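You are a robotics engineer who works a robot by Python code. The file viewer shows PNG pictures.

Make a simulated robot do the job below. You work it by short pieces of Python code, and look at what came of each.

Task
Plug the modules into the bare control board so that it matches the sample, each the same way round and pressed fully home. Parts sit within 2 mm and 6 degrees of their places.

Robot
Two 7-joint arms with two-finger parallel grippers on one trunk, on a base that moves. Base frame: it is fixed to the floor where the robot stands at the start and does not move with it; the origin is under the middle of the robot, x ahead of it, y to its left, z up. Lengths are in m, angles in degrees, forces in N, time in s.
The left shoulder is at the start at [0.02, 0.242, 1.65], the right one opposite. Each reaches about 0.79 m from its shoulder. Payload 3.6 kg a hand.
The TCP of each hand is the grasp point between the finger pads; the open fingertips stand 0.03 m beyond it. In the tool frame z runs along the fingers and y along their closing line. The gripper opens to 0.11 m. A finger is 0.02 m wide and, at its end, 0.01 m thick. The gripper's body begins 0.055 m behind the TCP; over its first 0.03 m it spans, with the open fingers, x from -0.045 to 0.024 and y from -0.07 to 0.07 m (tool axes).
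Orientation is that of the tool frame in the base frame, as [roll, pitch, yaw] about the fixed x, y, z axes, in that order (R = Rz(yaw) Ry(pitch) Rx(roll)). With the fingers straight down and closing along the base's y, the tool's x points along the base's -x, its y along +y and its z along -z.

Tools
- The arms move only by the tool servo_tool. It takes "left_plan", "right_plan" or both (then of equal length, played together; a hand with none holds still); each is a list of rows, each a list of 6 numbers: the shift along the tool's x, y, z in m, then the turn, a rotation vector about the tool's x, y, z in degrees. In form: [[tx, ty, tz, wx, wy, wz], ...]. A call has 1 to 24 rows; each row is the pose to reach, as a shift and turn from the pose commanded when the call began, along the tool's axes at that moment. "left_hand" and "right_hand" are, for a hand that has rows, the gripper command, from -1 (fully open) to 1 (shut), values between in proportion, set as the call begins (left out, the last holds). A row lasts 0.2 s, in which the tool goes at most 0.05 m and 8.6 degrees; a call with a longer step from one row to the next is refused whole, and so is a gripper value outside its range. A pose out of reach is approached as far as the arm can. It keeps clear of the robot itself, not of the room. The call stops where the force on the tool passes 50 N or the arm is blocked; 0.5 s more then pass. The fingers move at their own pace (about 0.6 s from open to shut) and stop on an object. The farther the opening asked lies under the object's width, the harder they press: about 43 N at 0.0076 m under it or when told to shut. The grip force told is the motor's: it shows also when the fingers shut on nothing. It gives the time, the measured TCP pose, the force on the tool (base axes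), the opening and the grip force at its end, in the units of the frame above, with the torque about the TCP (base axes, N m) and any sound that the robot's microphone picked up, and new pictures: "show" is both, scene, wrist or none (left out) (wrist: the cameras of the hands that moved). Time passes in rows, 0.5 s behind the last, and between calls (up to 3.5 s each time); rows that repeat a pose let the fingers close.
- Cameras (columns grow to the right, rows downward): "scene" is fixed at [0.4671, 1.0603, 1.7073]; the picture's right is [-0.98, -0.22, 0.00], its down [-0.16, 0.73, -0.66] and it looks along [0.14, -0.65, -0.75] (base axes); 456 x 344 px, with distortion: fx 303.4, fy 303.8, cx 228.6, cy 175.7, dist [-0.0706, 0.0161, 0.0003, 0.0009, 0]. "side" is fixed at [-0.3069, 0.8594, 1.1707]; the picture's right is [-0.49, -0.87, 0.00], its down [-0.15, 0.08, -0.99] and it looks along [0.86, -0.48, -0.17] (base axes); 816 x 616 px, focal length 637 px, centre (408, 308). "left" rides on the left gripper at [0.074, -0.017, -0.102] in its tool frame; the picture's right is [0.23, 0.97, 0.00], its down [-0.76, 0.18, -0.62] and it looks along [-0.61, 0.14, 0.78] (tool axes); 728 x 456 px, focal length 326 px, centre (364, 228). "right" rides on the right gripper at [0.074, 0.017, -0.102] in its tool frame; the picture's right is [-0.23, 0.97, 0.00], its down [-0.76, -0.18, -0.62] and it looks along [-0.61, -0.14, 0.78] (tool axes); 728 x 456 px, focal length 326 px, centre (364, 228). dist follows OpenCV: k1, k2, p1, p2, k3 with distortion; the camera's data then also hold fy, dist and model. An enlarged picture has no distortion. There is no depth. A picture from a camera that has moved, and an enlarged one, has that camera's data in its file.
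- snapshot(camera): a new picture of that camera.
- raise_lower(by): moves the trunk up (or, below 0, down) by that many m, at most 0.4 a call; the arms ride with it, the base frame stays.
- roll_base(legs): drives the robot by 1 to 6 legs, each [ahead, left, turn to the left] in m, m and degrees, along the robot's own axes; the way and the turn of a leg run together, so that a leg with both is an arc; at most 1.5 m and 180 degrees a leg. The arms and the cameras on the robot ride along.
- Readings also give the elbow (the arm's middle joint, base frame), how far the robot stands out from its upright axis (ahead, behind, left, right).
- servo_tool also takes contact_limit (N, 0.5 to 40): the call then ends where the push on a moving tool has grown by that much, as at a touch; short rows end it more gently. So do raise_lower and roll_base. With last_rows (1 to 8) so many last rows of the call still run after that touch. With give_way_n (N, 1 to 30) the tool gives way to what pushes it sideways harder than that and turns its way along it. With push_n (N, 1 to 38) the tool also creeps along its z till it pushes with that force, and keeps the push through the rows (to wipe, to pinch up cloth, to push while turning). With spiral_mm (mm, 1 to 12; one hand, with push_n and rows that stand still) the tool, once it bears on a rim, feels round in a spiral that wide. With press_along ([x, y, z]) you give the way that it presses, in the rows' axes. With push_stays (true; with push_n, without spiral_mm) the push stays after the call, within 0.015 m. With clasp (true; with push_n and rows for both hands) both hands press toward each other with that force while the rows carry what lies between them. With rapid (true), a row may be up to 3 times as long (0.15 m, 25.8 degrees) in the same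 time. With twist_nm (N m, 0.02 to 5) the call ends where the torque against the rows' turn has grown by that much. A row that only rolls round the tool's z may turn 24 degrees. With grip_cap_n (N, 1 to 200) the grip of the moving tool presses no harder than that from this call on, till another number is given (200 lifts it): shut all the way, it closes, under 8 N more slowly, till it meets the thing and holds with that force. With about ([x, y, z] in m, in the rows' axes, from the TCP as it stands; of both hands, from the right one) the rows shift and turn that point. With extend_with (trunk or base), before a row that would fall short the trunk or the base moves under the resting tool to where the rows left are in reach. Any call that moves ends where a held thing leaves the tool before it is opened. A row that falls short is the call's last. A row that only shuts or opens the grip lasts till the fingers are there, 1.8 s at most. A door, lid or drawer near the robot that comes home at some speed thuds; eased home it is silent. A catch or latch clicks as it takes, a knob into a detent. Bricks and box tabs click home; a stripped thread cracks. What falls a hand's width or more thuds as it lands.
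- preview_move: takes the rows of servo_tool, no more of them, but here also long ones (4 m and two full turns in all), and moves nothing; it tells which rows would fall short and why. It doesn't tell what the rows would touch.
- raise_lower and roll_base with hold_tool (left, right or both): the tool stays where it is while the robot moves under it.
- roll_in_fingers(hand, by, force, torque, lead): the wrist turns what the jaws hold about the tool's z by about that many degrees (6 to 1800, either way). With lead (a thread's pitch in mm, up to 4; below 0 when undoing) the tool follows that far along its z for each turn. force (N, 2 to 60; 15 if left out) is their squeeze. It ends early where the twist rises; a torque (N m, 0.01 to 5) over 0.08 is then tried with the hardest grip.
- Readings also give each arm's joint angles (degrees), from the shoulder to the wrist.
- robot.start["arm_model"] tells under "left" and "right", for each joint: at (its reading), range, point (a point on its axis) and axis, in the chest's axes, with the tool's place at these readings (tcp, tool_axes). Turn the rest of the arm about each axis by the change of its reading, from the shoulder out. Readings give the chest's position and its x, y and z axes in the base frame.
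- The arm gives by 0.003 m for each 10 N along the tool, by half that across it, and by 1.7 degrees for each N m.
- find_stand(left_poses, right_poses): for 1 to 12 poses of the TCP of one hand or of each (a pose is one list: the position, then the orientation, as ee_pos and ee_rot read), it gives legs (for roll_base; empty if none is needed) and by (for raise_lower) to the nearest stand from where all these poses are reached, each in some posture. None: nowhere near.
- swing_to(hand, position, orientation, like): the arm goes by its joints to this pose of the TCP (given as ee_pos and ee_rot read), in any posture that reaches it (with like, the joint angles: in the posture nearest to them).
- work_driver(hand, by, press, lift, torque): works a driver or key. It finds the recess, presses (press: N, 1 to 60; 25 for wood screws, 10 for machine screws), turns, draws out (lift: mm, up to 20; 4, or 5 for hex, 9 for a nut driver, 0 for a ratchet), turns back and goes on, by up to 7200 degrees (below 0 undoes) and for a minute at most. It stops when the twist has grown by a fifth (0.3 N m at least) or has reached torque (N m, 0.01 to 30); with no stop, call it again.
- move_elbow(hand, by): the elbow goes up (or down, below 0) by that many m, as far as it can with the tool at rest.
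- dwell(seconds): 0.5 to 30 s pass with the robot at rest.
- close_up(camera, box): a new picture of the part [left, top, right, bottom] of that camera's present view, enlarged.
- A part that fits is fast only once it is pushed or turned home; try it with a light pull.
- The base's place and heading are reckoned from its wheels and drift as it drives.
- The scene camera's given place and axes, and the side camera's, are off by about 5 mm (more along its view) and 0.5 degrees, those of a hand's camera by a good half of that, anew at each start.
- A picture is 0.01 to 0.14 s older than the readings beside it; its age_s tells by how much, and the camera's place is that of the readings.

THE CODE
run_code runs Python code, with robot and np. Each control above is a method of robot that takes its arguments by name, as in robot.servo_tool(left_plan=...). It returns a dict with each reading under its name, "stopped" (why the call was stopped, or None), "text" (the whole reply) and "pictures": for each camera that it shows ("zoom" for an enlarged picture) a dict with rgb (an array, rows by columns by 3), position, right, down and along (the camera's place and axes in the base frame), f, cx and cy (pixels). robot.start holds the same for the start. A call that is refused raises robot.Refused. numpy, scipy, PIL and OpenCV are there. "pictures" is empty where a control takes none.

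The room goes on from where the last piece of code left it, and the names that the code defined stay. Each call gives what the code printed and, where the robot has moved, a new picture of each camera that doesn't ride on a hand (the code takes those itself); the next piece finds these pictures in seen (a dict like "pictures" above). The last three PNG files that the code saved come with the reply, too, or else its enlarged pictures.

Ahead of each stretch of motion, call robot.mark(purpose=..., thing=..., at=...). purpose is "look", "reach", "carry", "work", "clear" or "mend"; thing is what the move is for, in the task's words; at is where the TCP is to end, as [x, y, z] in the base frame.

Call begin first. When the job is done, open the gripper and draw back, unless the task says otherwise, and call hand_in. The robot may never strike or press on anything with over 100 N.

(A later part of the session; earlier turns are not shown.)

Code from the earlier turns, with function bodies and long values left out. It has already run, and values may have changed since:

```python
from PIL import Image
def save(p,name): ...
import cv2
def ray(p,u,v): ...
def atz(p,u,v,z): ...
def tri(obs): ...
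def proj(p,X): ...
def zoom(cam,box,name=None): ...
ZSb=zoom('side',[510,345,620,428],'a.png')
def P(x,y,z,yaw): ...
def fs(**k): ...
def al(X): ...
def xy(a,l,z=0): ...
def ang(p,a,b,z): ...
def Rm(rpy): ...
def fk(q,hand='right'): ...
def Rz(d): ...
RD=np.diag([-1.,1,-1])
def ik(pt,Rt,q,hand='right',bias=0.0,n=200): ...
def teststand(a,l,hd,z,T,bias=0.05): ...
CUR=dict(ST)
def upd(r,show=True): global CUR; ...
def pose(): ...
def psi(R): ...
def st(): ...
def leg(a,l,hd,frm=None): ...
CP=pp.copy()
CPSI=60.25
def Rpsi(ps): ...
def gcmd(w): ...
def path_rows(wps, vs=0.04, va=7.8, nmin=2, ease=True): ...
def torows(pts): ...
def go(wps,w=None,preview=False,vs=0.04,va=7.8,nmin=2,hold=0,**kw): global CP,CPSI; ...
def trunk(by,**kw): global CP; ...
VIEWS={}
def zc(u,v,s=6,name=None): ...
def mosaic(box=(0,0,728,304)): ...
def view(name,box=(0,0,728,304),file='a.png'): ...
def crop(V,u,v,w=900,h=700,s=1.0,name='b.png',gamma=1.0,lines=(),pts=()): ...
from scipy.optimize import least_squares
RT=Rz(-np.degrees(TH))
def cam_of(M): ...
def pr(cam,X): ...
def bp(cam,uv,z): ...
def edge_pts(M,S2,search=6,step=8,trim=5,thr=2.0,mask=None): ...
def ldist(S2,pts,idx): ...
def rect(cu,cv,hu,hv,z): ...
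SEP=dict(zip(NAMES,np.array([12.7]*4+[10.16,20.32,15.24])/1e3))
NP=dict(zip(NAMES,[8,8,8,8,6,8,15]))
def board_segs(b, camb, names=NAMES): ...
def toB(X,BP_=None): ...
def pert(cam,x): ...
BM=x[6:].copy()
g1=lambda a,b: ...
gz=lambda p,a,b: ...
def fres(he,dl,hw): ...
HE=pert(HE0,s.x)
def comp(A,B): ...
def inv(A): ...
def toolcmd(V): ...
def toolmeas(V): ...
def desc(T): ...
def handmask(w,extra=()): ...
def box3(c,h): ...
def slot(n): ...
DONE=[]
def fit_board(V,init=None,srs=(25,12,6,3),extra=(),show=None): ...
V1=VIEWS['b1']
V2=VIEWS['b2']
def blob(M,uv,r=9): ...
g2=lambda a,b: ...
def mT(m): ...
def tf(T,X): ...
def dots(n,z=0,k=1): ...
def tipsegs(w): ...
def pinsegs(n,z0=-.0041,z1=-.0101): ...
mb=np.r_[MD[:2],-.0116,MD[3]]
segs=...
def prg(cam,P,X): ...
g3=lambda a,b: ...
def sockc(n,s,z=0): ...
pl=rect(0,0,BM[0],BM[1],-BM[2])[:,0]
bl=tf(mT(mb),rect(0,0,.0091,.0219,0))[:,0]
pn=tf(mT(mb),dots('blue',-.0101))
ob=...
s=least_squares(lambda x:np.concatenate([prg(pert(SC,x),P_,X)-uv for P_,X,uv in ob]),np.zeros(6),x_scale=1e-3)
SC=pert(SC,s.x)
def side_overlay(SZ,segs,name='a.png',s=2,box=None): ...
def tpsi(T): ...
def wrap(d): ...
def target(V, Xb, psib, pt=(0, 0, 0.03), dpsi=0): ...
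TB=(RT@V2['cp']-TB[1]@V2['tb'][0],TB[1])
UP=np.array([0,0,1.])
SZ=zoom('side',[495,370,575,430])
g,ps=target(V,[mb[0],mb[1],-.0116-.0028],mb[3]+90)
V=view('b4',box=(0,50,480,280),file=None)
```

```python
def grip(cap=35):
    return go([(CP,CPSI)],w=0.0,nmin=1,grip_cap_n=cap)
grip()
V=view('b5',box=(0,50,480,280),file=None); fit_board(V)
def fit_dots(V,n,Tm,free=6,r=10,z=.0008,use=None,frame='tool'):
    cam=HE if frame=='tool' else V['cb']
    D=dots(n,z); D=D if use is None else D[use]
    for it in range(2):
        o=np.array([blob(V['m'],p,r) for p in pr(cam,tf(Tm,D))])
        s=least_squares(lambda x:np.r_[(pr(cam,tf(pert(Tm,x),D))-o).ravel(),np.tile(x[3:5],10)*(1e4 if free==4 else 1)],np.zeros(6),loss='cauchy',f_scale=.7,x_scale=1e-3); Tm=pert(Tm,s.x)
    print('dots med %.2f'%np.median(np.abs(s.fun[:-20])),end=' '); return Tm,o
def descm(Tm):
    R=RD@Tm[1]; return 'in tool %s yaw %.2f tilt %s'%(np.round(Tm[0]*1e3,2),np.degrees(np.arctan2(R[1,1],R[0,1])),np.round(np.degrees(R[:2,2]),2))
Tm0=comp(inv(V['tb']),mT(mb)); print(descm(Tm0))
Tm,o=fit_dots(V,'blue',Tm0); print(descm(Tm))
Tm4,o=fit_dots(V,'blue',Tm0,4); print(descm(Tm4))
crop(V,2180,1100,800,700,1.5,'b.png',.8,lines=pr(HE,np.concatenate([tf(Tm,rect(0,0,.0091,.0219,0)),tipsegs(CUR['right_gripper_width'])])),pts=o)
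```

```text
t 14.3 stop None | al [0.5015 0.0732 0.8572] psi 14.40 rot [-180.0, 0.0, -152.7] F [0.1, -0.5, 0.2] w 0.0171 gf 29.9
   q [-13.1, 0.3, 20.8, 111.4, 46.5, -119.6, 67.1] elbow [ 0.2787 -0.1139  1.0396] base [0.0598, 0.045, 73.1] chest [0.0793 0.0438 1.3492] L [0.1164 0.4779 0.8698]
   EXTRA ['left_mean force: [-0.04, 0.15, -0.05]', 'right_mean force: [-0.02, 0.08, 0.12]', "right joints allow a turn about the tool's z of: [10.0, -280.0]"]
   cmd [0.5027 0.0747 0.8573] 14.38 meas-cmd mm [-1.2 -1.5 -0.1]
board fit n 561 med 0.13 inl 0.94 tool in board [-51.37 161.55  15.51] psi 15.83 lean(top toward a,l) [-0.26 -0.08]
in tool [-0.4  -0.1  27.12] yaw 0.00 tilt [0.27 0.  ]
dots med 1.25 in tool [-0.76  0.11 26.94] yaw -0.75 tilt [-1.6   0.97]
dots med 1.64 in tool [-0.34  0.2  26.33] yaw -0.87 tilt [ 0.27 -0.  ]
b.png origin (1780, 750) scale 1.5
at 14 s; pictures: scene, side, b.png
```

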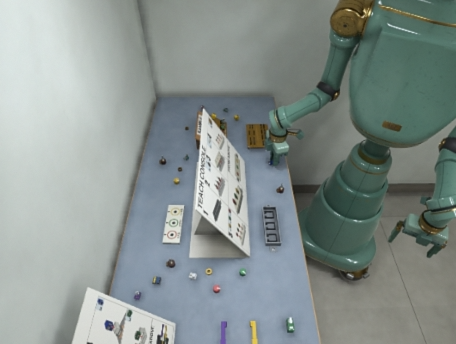

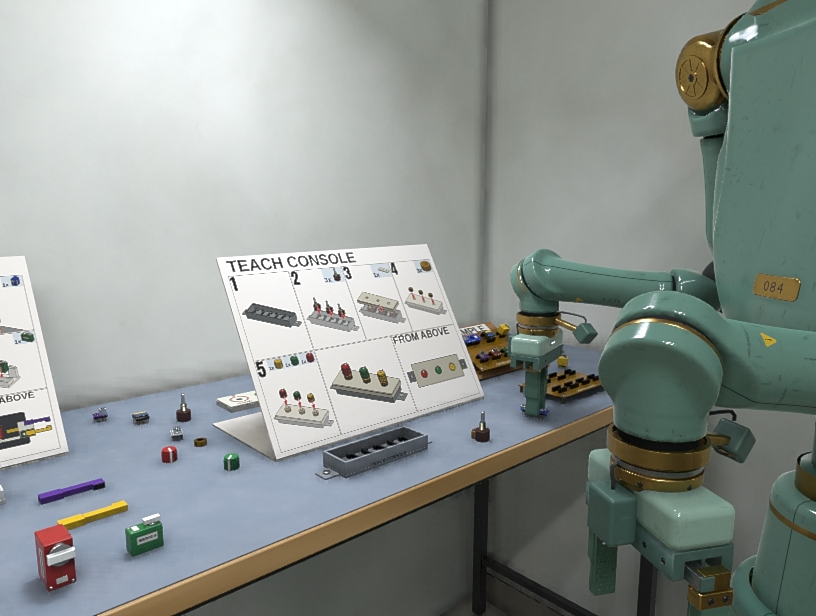

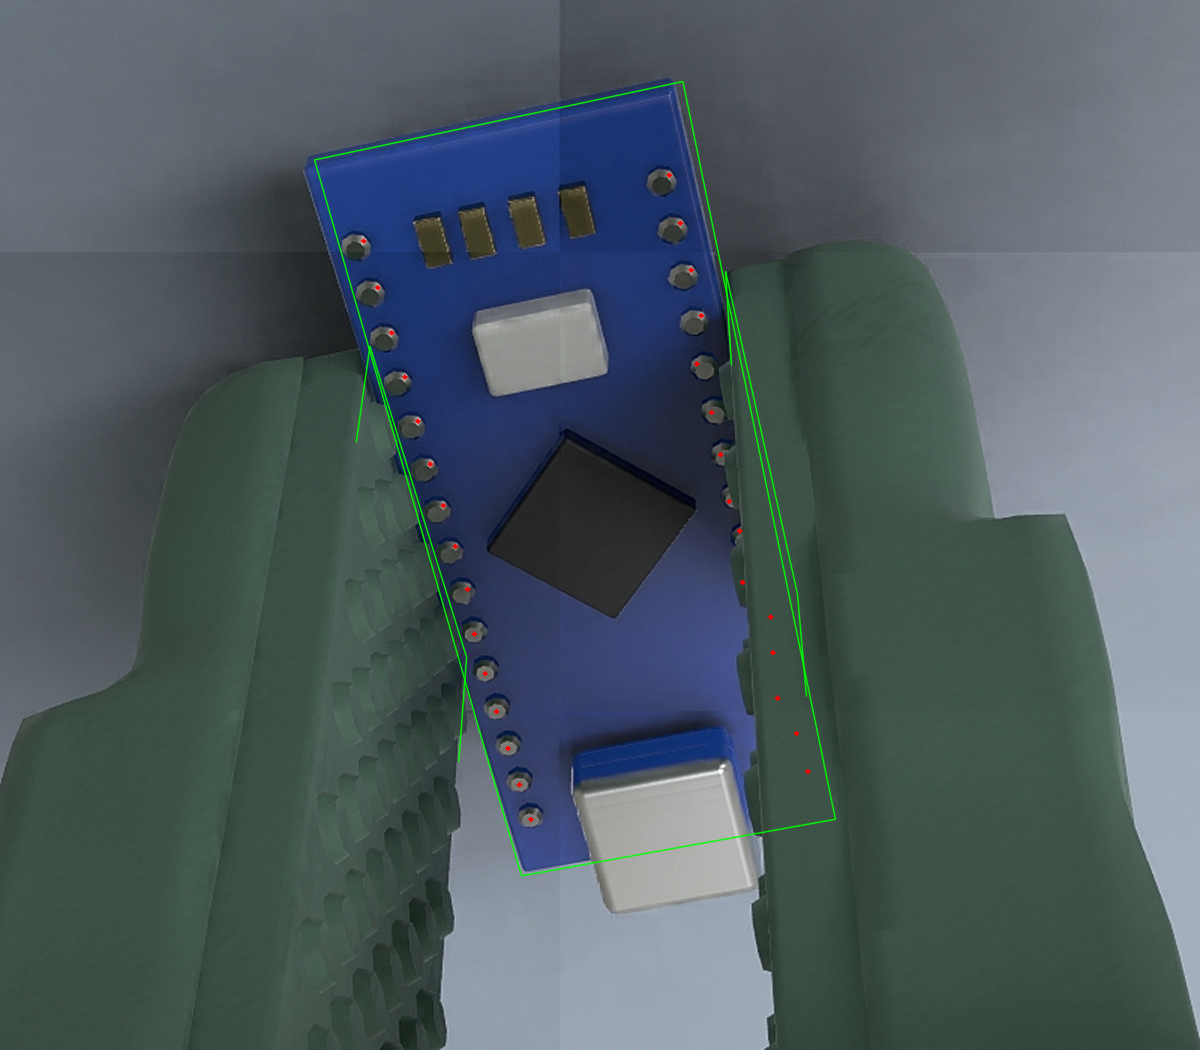

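```python
HELD=Tm0
def pinpt(Tm): return tf(Tm,[0,0,-.0101])
g,ps=target(V,slot('blue')+[0,0,.005],90,pinpt(HELD)); print(al(g),ps)
robot.mark(purpose='carry',thing='blue controller module',at=(g-.011*UP).tolist())
go([(CP+.048*UP,CPSI+5),(g+.02*UP,ps-3),(g,ps)],vs=.025)
V=view('b6'); 
def heldmask(Tm,hu,hv,top=.004): return [pr(HE,tf(Tm,box3([0,0,(top-.0101)/2],[hu,hv,(top+.0101)/2])))]
fit_board(V,extra=heldmask(HELD,.0091,.023),show='a.png')
def held_err(V,n,Tm):
    T=comp(V['tb'],Tm); e=tf(T,[0,0,-.0101])-slot(n)
    print('pin tips rel. slot mouth (mm)',np.round(e*1e3,2),'yaw %.2f'%np.degrees(np.arctan2(T[1][1,0],T[1][0,0])),'tilt',np.round(np.degrees(T[1][:2,2]),2)); return e
held_err(V,'blue',HELD)
crop(V,2180,1100,800,700,1.5,'b.png',.7,lines=pr(HE,tf(HELD,rect(0,0,.0091,.0219,0))),pts=pr(HE,tf(HELD,dots('blue',.0008))))
def sideview(Xb,segs=(),name='c.png',s=2,half=(220,170)):
    D=dict(f=637.3,cx=408,cy=308); c=prg(SC,D,Xb)
    SZ=zoom('side',[c[0]-40,c[1]-30,c[0]+40,c[1]+30]); side_overlay(SZ,np.array(segs),name,s,box=(408-half[0],308-half[1],408+half[0],308+half[1])); return SZ
SZ=sideview(slot('blue'),tf(comp(V['tb'],HELD),pinsegs('blue')[[0,14,29]]),s=3)
```

```text
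[ 0.5781 -0.0473  0.884 ] 88.54859840390225
t 17.1 stop None | al [ 0.5771 -0.0494  0.8831] psi 88.40 rot [179.8, 0.1, -78.7] F [-1.1, -0.3, 0.0] w 0.0171 gf 29.2
   q [-28.7, 23.3, 30.0, 110.0, 69.3, -110.2, -9.8] elbow [ 0.3542 -0.2357  1.097 ] base [0.0598, 0.045, 73.1] chest [0.0793 0.0438 1.3492] L [0.1165 0.4778 0.8697]
   EXTRA ["right joints allow a turn about the tool's z of: [150.0, -180.0]"]
   cmd [ 0.5781 -0.0473  0.884 ] 88.55 meas-cmd mm [-0.9 -2.1 -0.9]
board fit n 716 med 0.18 inl 0.93 tool in board [27.51 41.3  42.31] psi 89.84 lean(top toward a,l) [ 0.23 -0.49]
a.png origin (1218, 0) scale 0.55
pin tips rel. slot mouth (mm) [ 0.34 -0.04  5.1 ] yaw -0.15 tilt [ 0.23 -0.21]
b.png origin (1780, 750) scale 1.5
at 17 s; pictures: scene, side, a.png, b.png, c.png
```

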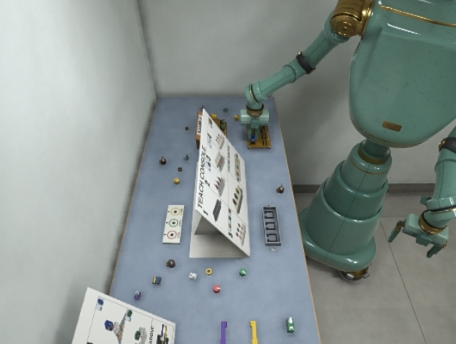

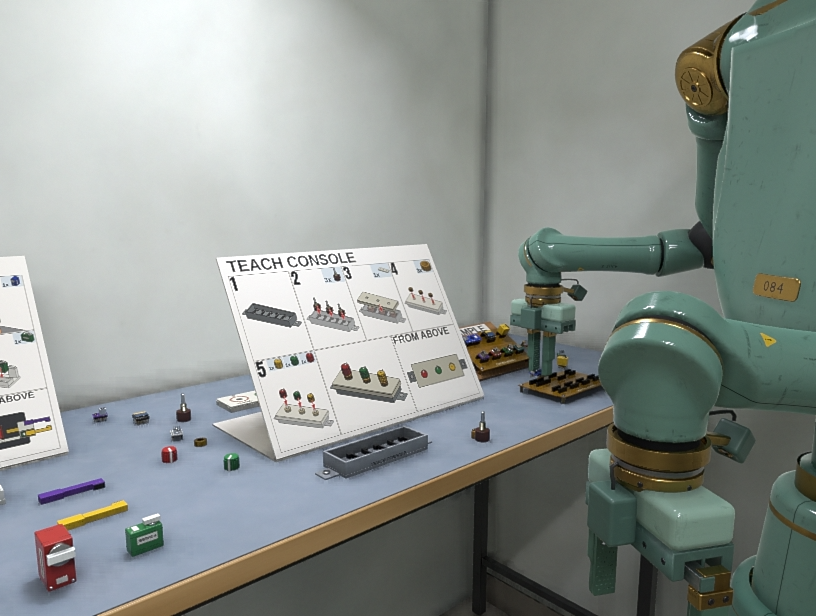

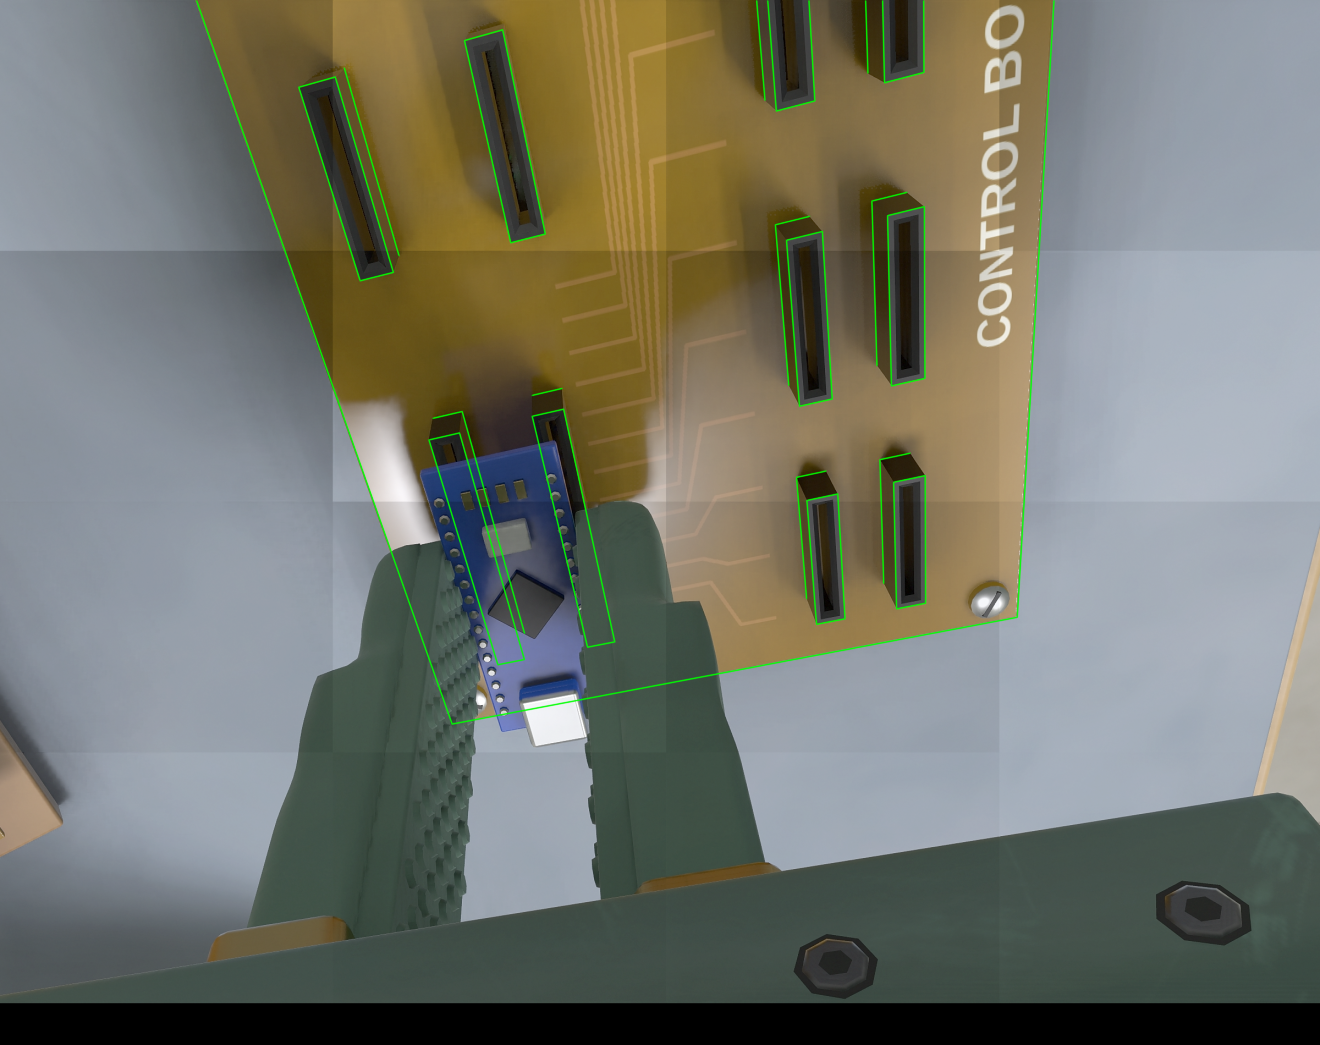

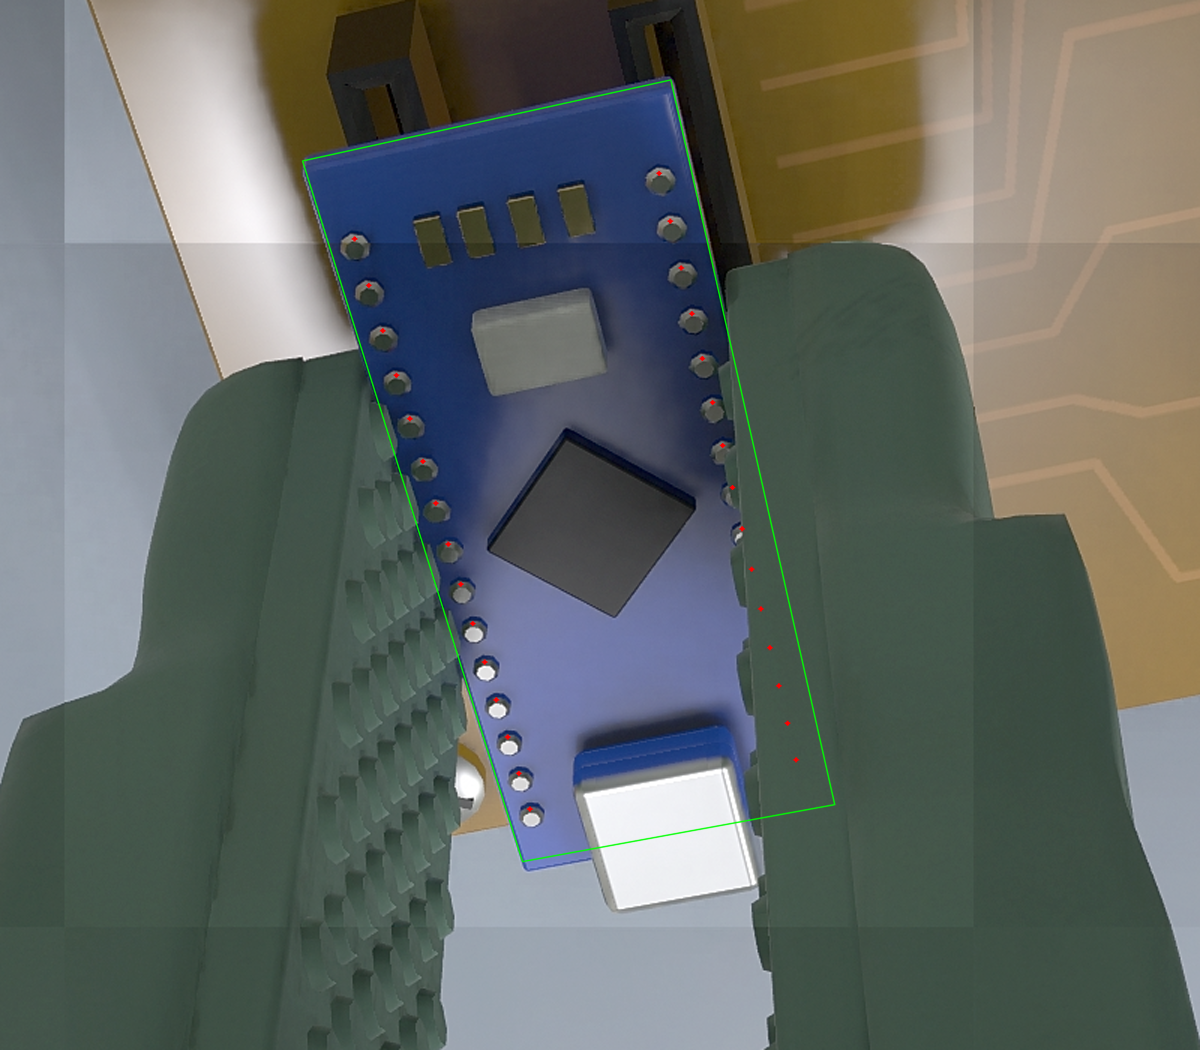

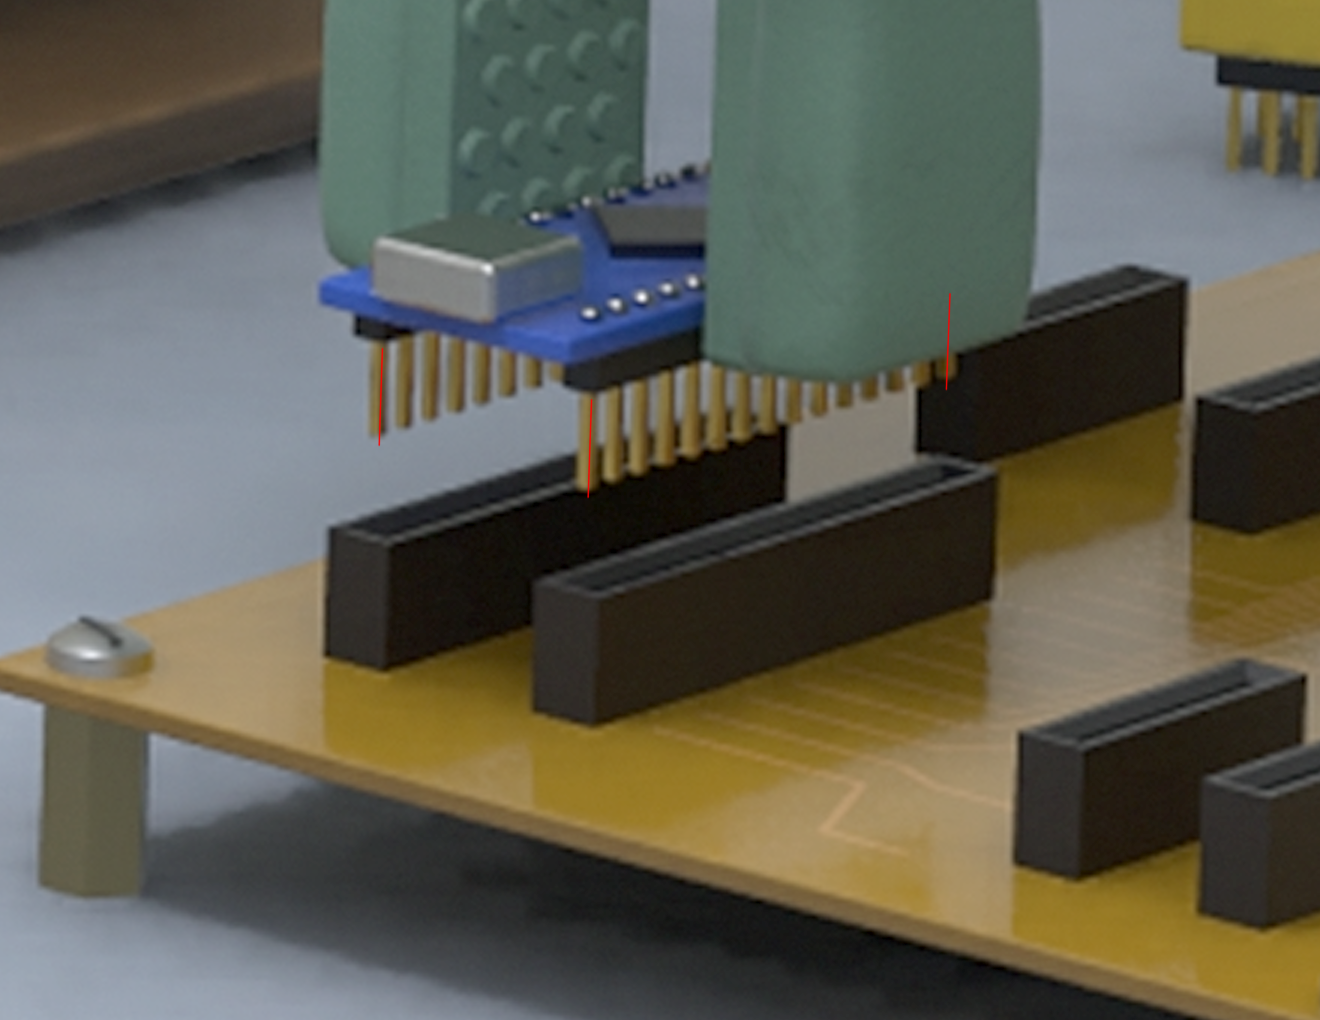

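```python
HELD=(HELD[0]+np.array([0,0,-.0005]),HELD[1])
g,ps=target(V,slot('blue')+[0,0,-.004],90,pinpt(HELD)); print(al(g),ps)
r=go([(g,ps)],vs=.003,contact_limit=8)
V=view('b7',box=(220,0,584,304),file=None); fit_board(V,extra=heldmask(HELD,.0091,.023)); held_err(V,'blue',HELD)
SZ=sideview(slot('blue'),tf(comp(V['tb'],HELD),pinsegs('blue')[[0,14,29]]),s=2)
```

```text
[ 0.5777 -0.0473  0.8744] 88.70504231120884
t 18.3 stop None | al [ 0.5754 -0.0485  0.8768] psi 88.80 rot [180.0, 0.2, -78.3] F [-0.9, -0.5, 6.7] w 0.0171 gf 29.9
   q [-28.3, 23.0, 29.4, 108.8, 67.8, -108.5, -11.4] elbow [ 0.353  -0.2316  1.0932] base [0.0598, 0.045, 73.1] chest [0.0773 0.0428 1.3493] L [0.1161 0.4777 0.8698]
   EXTRA ["right joints allow a turn about the tool's z of: [140.0, -180.0]"]
   cmd [ 0.5777 -0.0473  0.8744] 88.71 meas-cmd mm [-2.3 -1.2  2.4]
board fit n 715 med 0.18 inl 0.93 tool in board [27.15 42.16 35.8 ] psi 90.24 lean(top toward a,l) [ 0.05 -0.57]
pin tips rel. slot mouth (mm) [ 0.09  0.88 -0.91] yaw 0.24 tilt [ 0.04 -0.3 ]
at 18 s; pictures: scene, side, c.png
```

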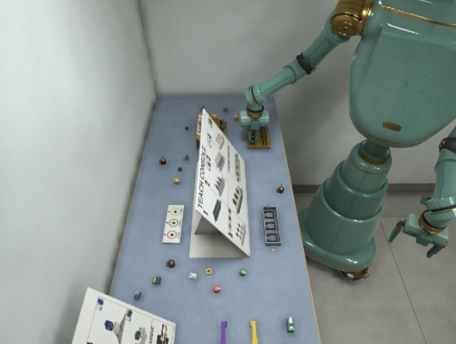

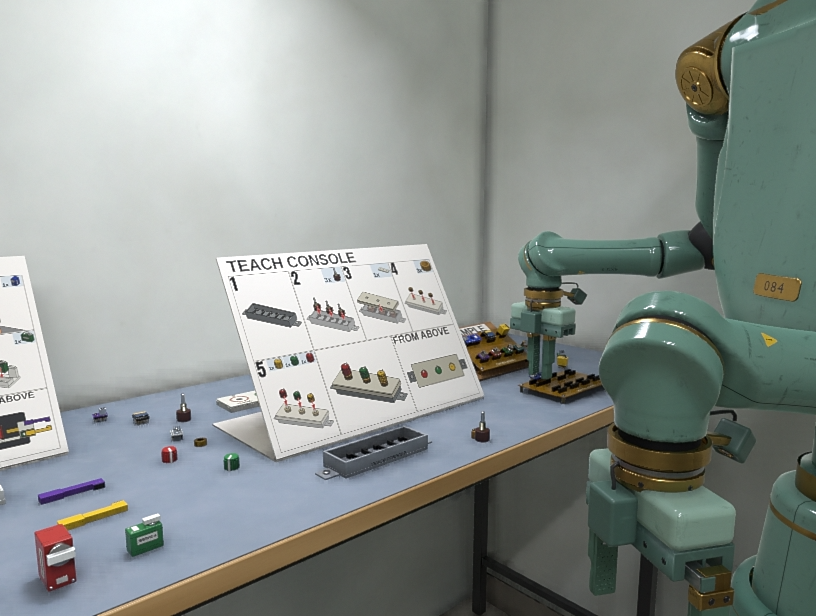

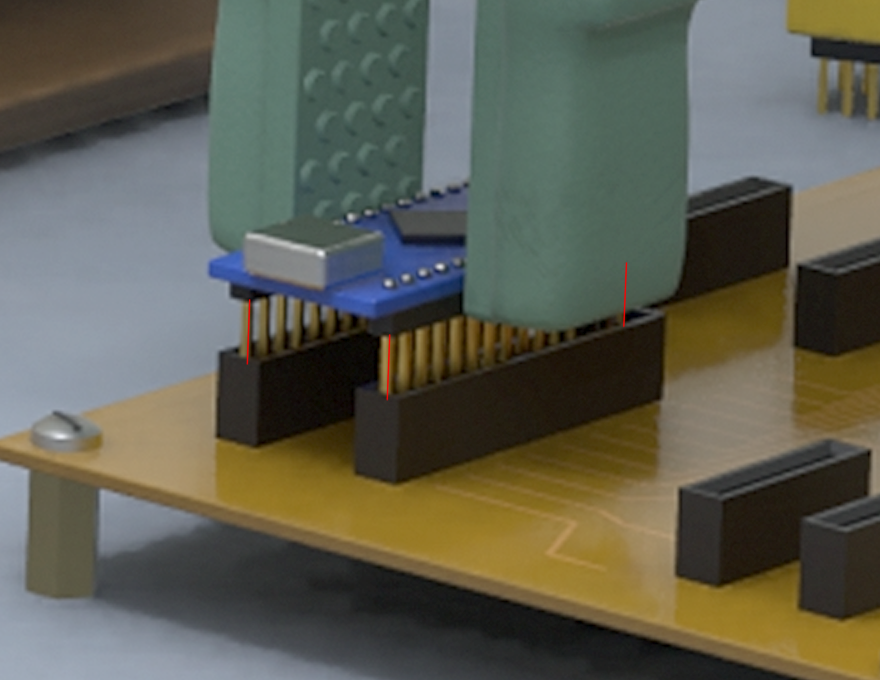

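```python
def dB(u,v,z): return RT.T@TB[1]@np.array([u,v,z])*1e-3
robot.mark(purpose='work',thing='blue controller module',at=(CP+dB(0,-1,-3)).tolist())
r=go([(CP+dB(0,-1.1,0),CPSI-.15),(CP+dB(0,-1.1,-2),CPSI-.15)],vs=.0015,contact_limit=15)
V=view('b8',box=(220,0,584,304),file=None); fit_board(V,extra=heldmask(HELD,.0091,.023)); held_err(V,'blue',HELD)
SZ=sideview(slot('blue'),tf(comp(V['tb'],HELD),pinsegs('blue')[[0,14,29]]),s=2); print(CUR['right_torque'])
```

```text
t 19.2 stop None | al [ 0.5771 -0.0495  0.8731] psi 88.80 rot [180.0, 0.1, -78.3] F [0.1, -0.5, 7.0] w 0.0171 gf 29.4
   q [-28.4, 22.9, 29.3, 108.5, 67.6, -108.0, -11.8] elbow [ 0.3577 -0.2317  1.0934] base [0.0598, 0.045, 73.1] chest [0.0776 0.043  1.3492] L [0.116  0.4779 0.8697]
   EXTRA ["right joints allow a turn about the tool's z of: [140.0, -180.0]"]
   cmd [ 0.5777 -0.0484  0.8724] 88.56 meas-cmd mm [-0.6 -1.1  0.7]
board fit n 724 med 0.19 inl 0.94 tool in board [27.18 41.29 33.78] psi 90.23 lean(top toward a,l) [ 0.09 -0.58]
pin tips rel. slot mouth (mm) [ 0.1   0.02 -2.93] yaw 0.24 tilt [ 0.08 -0.31]
[-0.03, -0.02, 0.02]
at 19 s; pictures: scene, side, c.png
```

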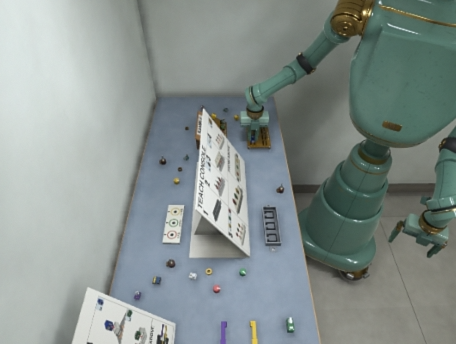

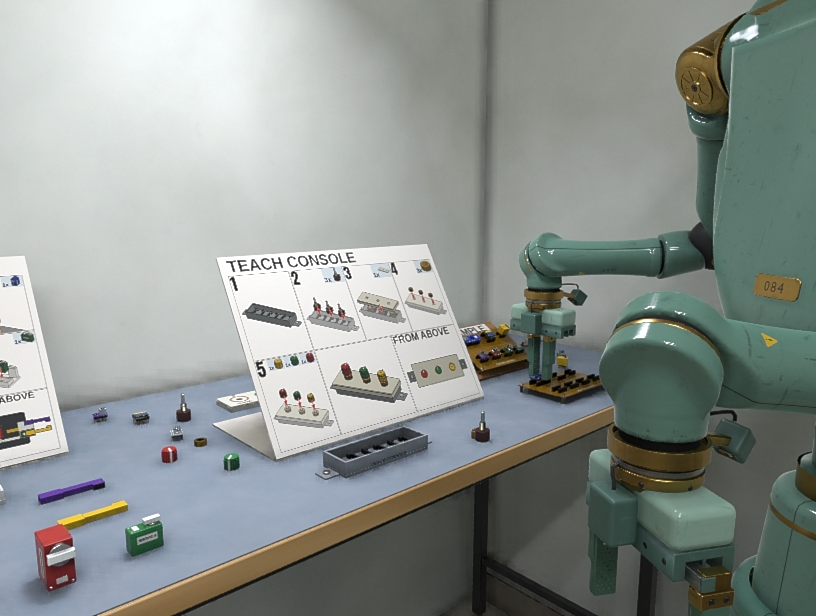

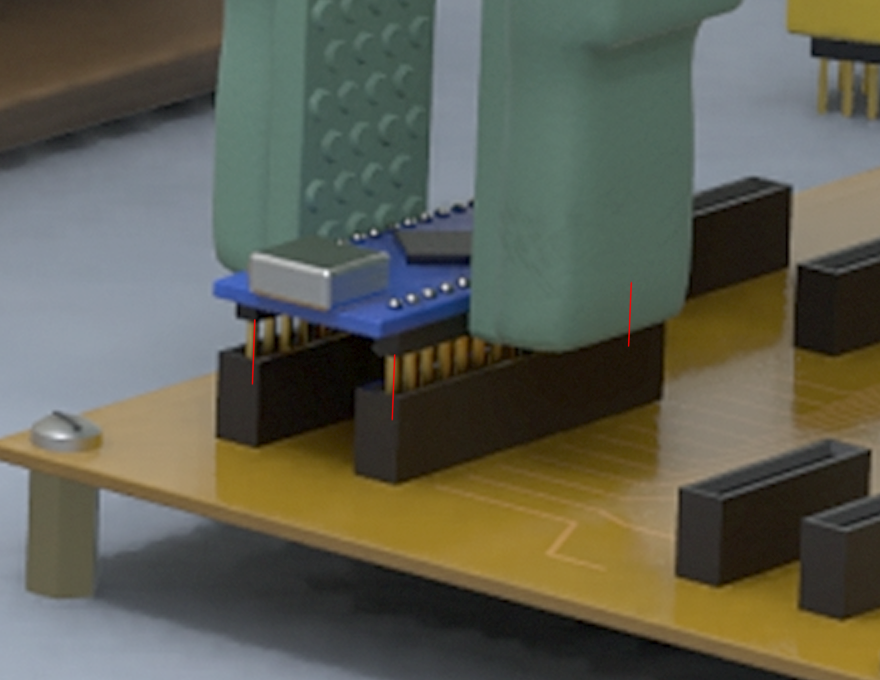

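```python
r=go([(CP+dB(0,0,-9),CPSI)],vs=.002,contact_limit=28)
V=view('b9',box=(220,0,584,304),file=None); fit_board(V,extra=heldmask(HELD,.0091,.023),init=VIEWS['b8']['cb']); held_err(V,'blue',HELD)
SZ=sideview(slot('blue'),s=3); print(CUR['right_torque'])
crop(V,2180,1100,800,700,1.2,'b.png',.7,lines=pr(HE,tf(HELD,rect(0,0,.0091,.0219,0))),pts=pr(HE,tf(HELD,dots('blue',.0008))))
```

```text
t 20.7 stop None | al [ 0.5779 -0.0493  0.8713] psi 88.70 rot [-179.8, 0.0, -78.4] F [-1.8, -0.5, 22.5] w 0.0171 gf 29.8
   q [-27.7, 22.2, 29.6, 107.7, 66.8, -108.0, -12.6] elbow [ 0.3563 -0.2271  1.0909] base [0.0598, 0.045, 73.1] chest [0.0778 0.0436 1.3501] L [0.1163 0.4779 0.87  ]
   EXTRA ["right joints allow a turn about the tool's z of: [140.0, -180.0]", 'heard: snap']
   cmd [ 0.5777 -0.0484  0.8634] 88.56 meas-cmd mm [ 0.2 -0.9  7.9]
board fit n 718 med 0.19 inl 0.94 tool in board [27.13 41.16 30.57] psi 90.14 lean(top toward a,l) [-0.   -0.44]
pin tips rel. slot mouth (mm) [ 0.11 -0.21 -6.14] yaw 0.14 tilt [-0.01 -0.17]
[-0.04, 0.16, 0.16]
b.png origin (1780, 750) scale 1.2
at 21 s; pictures: scene, side, c.png, b.png
```

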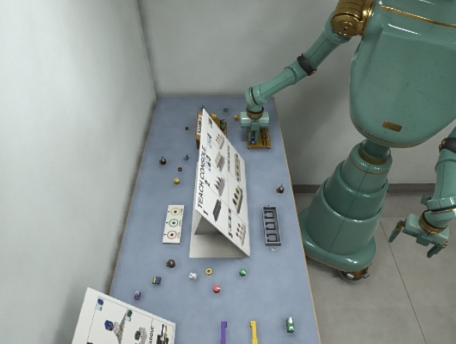

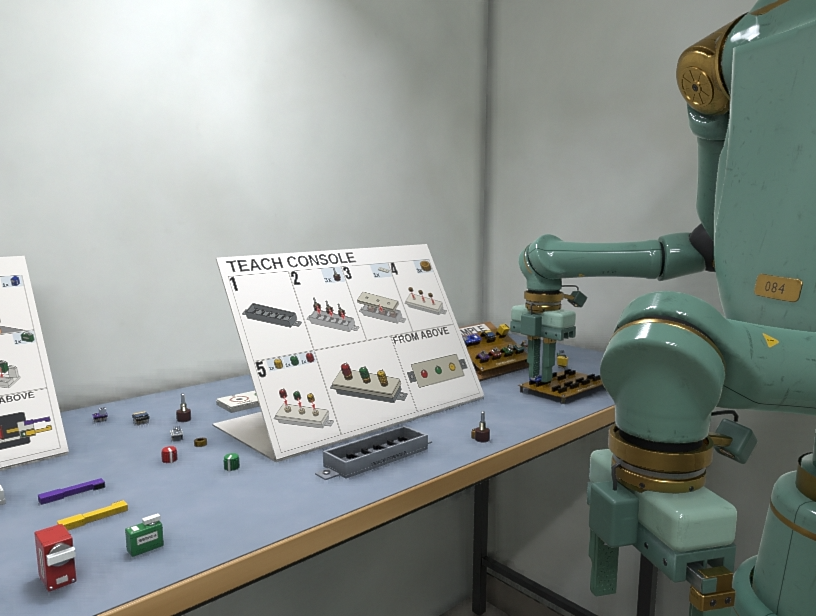

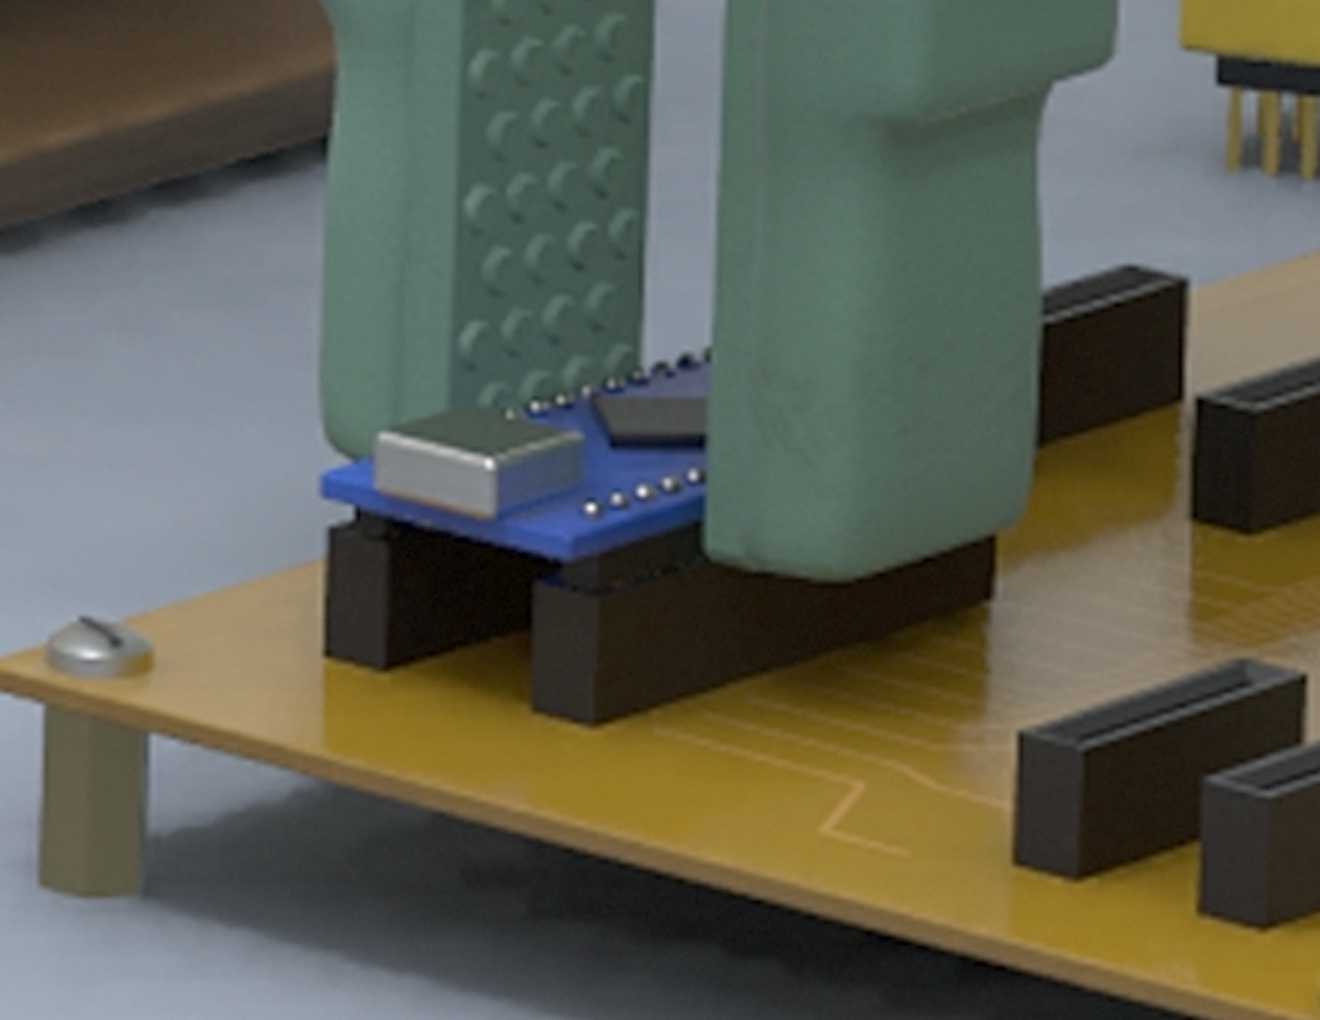

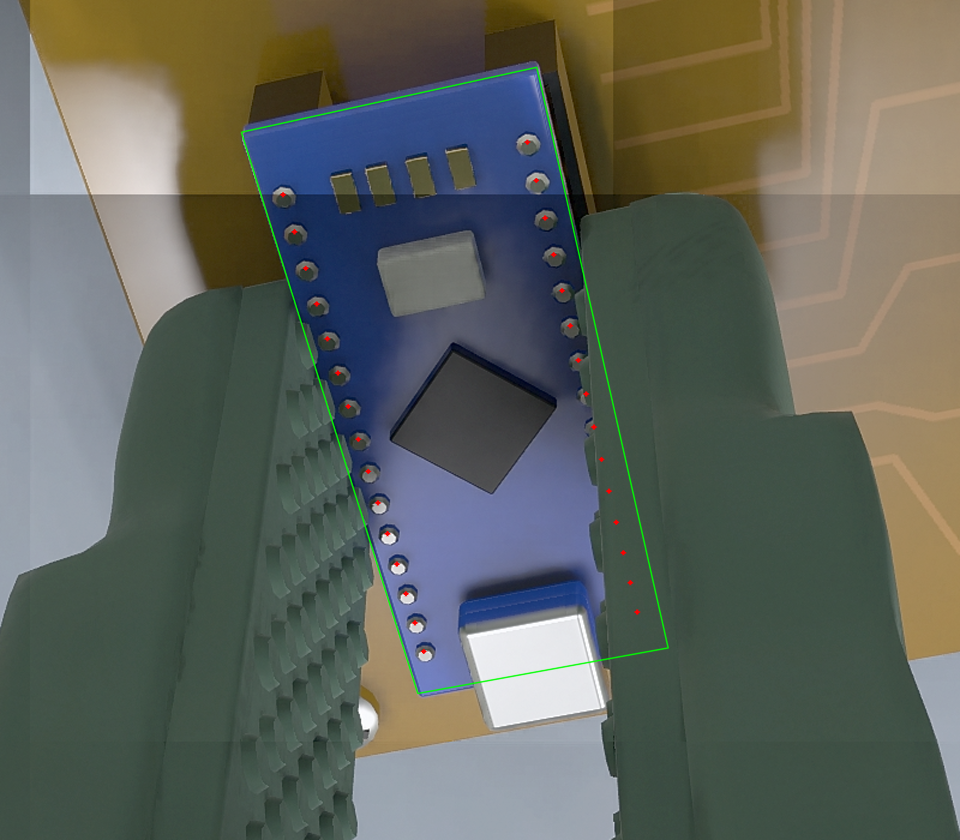

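```python
g=CP.copy(); g[2]=.8732
r=go([(g,CPSI)],vs=.005,hold=1)
V=view('b10',box=(220,0,584,304),file=None); fit_board(V,extra=heldmask(HELD,.0091,.023),init=VIEWS['b9']['cb']); held_err(V,'blue',HELD)
SZ2=sideview(slot('blue'),rect(0,0,BM[0],BM[1],-BM[2]),s=2)
```

```text
t 21.5 stop None | al [ 0.578  -0.0493  0.8713] psi 88.40 rot [180.0, 0.0, -78.7] F [-0.1, 1.1, -4.5] w 0.0171 gf 29.8
   q [-28.0, 22.2, 29.5, 108.3, 66.9, -108.3, -11.8] elbow [ 0.3535 -0.2295  1.0898] base [0.0598, 0.0451, 73.1] chest [0.0798 0.0433 1.3492] L [0.1169 0.4804 0.8701]
   EXTRA ["right joints allow a turn about the tool's z of: [140.0, -180.0]"]
   cmd [ 0.5777 -0.0484  0.8732] 88.56 meas-cmd mm [ 0.3 -0.9 -1.9]
board fit n 718 med 0.19 inl 0.94 tool in board [27.17 41.17 30.59] psi 89.79 lean(top toward a,l) [ 0.1  -0.42]
pin tips rel. slot mouth (mm) [ 0.08 -0.21 -6.12] yaw -0.20 tilt [ 0.1  -0.14]
at 22 s; pictures: scene, side, c.png
```

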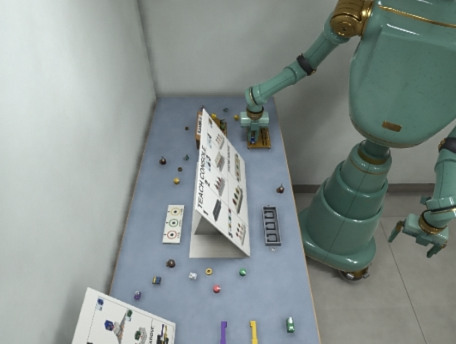

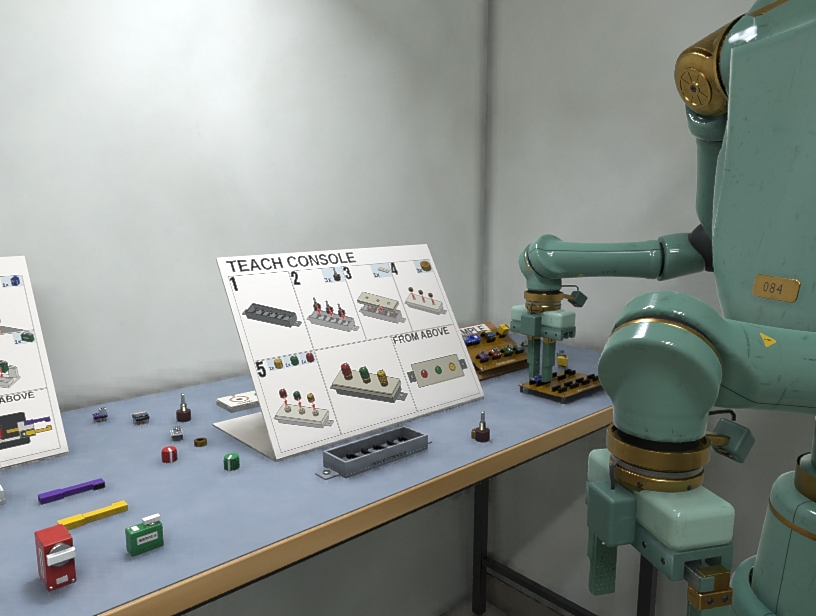

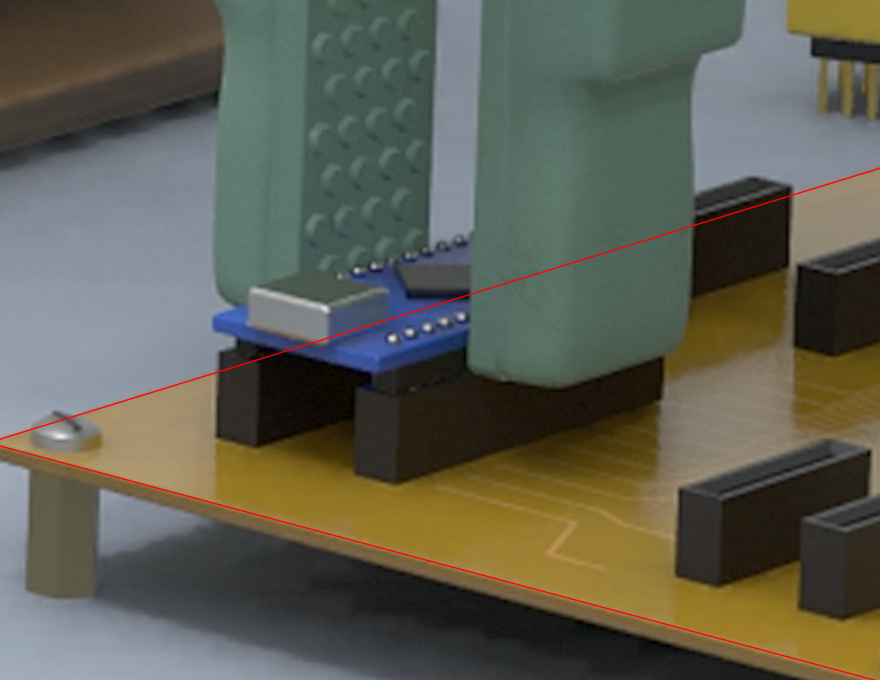

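```python
DONE.append('blue'); ZT=-.0217
gc=lambda a,b:np.array([0+a/1.3,1050+b/1.3]); cb=V1['cb']
pt=bp(cb,np.array([gc(592,113),gc(671,188)]),ZT); print('yellow pins',pt,np.linalg.norm(pt[1]-pt[0]))
for z in(.001,.002,.003):
    c=bp(cb,np.array([gc(359,219),gc(455,191),gc(582,311),gc(492,338)]),z); d=c[2]-c[1]+c[3]-c[0]; d/=np.linalg.norm(d)
    print(z,c.mean(0),[round(np.linalg.norm(c[i]-c[i-1]),4) for i in range(4)],np.degrees(np.arctan2(d[1],d[0])),(pt.mean(0)-c.mean(0))@d,(pt.mean(0)-c.mean(0))@np.array([-d[1],d[0],0]))
c=bp(cb,np.array([gc(152,388),gc(277,445),gc(236,524)]),-.0116); print('green',c,(c[0]+c[2])/2,np.linalg.norm(c[1]-c[0]),np.linalg.norm(c[2]-c[1]),np.degrees(np.arctan2(*(c[2]-c[1])[1::-1])),np.degrees(np.arctan2(*(c[1]-c[0])[1::-1])))
c=bp(cb,np.array([gc(331,922),gc(460,927),gc(501,987)]),-.0116); print('red',c,(c[0]+c[2])/2,np.linalg.norm(c[1]-c[0]),np.linalg.norm(c[2]-c[1]),np.degrees(np.arctan2(*(c[1]-c[0])[1::-1])),np.degrees(np.arctan2(*(c[2]-c[1])[1::-1])))
print(TB[0])
SZy=sideview([.1,-.115,-.008],s=3,half=(200,150))
```

```text
yellow pins [[ 0.0825 -0.1199 -0.0217]
 [ 0.0939 -0.1146 -0.0217]] 0.012621020429081382
0.001 [ 0.0915 -0.1234  0.001 ] [np.float64(0.0197), np.float64(0.0152), np.float64(0.0195), np.float64(0.0149)] 22.64348803447338 -0.0007314621752325655 0.006968241784140119
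0.002 [ 0.0907 -0.1223  0.002 ] [np.float64(0.0197), np.float64(0.0152), np.float64(0.0194), np.float64(0.0148)] 22.643488034473314 -0.00037708220495715687 0.005665475361975416
0.003 [ 0.0899 -0.1212  0.003 ] [np.float64(0.0196), np.float64(0.0151), np.float64(0.0193), np.float64(0.0148)] 22.643488034473364 -2.2702234681762596e-05 0.004362708939810726
green [[ 0.1286 -0.1913 -0.0116]
 [ 0.1377 -0.1794 -0.0116]
 [ 0.1541 -0.1933 -0.0116]] [ 0.1414 -0.1923 -0.0116] 0.014986955098460588 0.02146289397781586 -40.09757332710594 52.4582123701651
red [[ 0.2466 -0.2252 -0.0116]
 [ 0.2458 -0.2044 -0.0116]
 [ 0.2617 -0.205  -0.0116]] [ 0.2542 -0.2151 -0.0116] 0.020900514735637074 0.015973665529399515 92.36691823536715 -2.297320012263527
[ 0.5489 -0.0892  0.8405]
at 22 s; pictures: c.png
```

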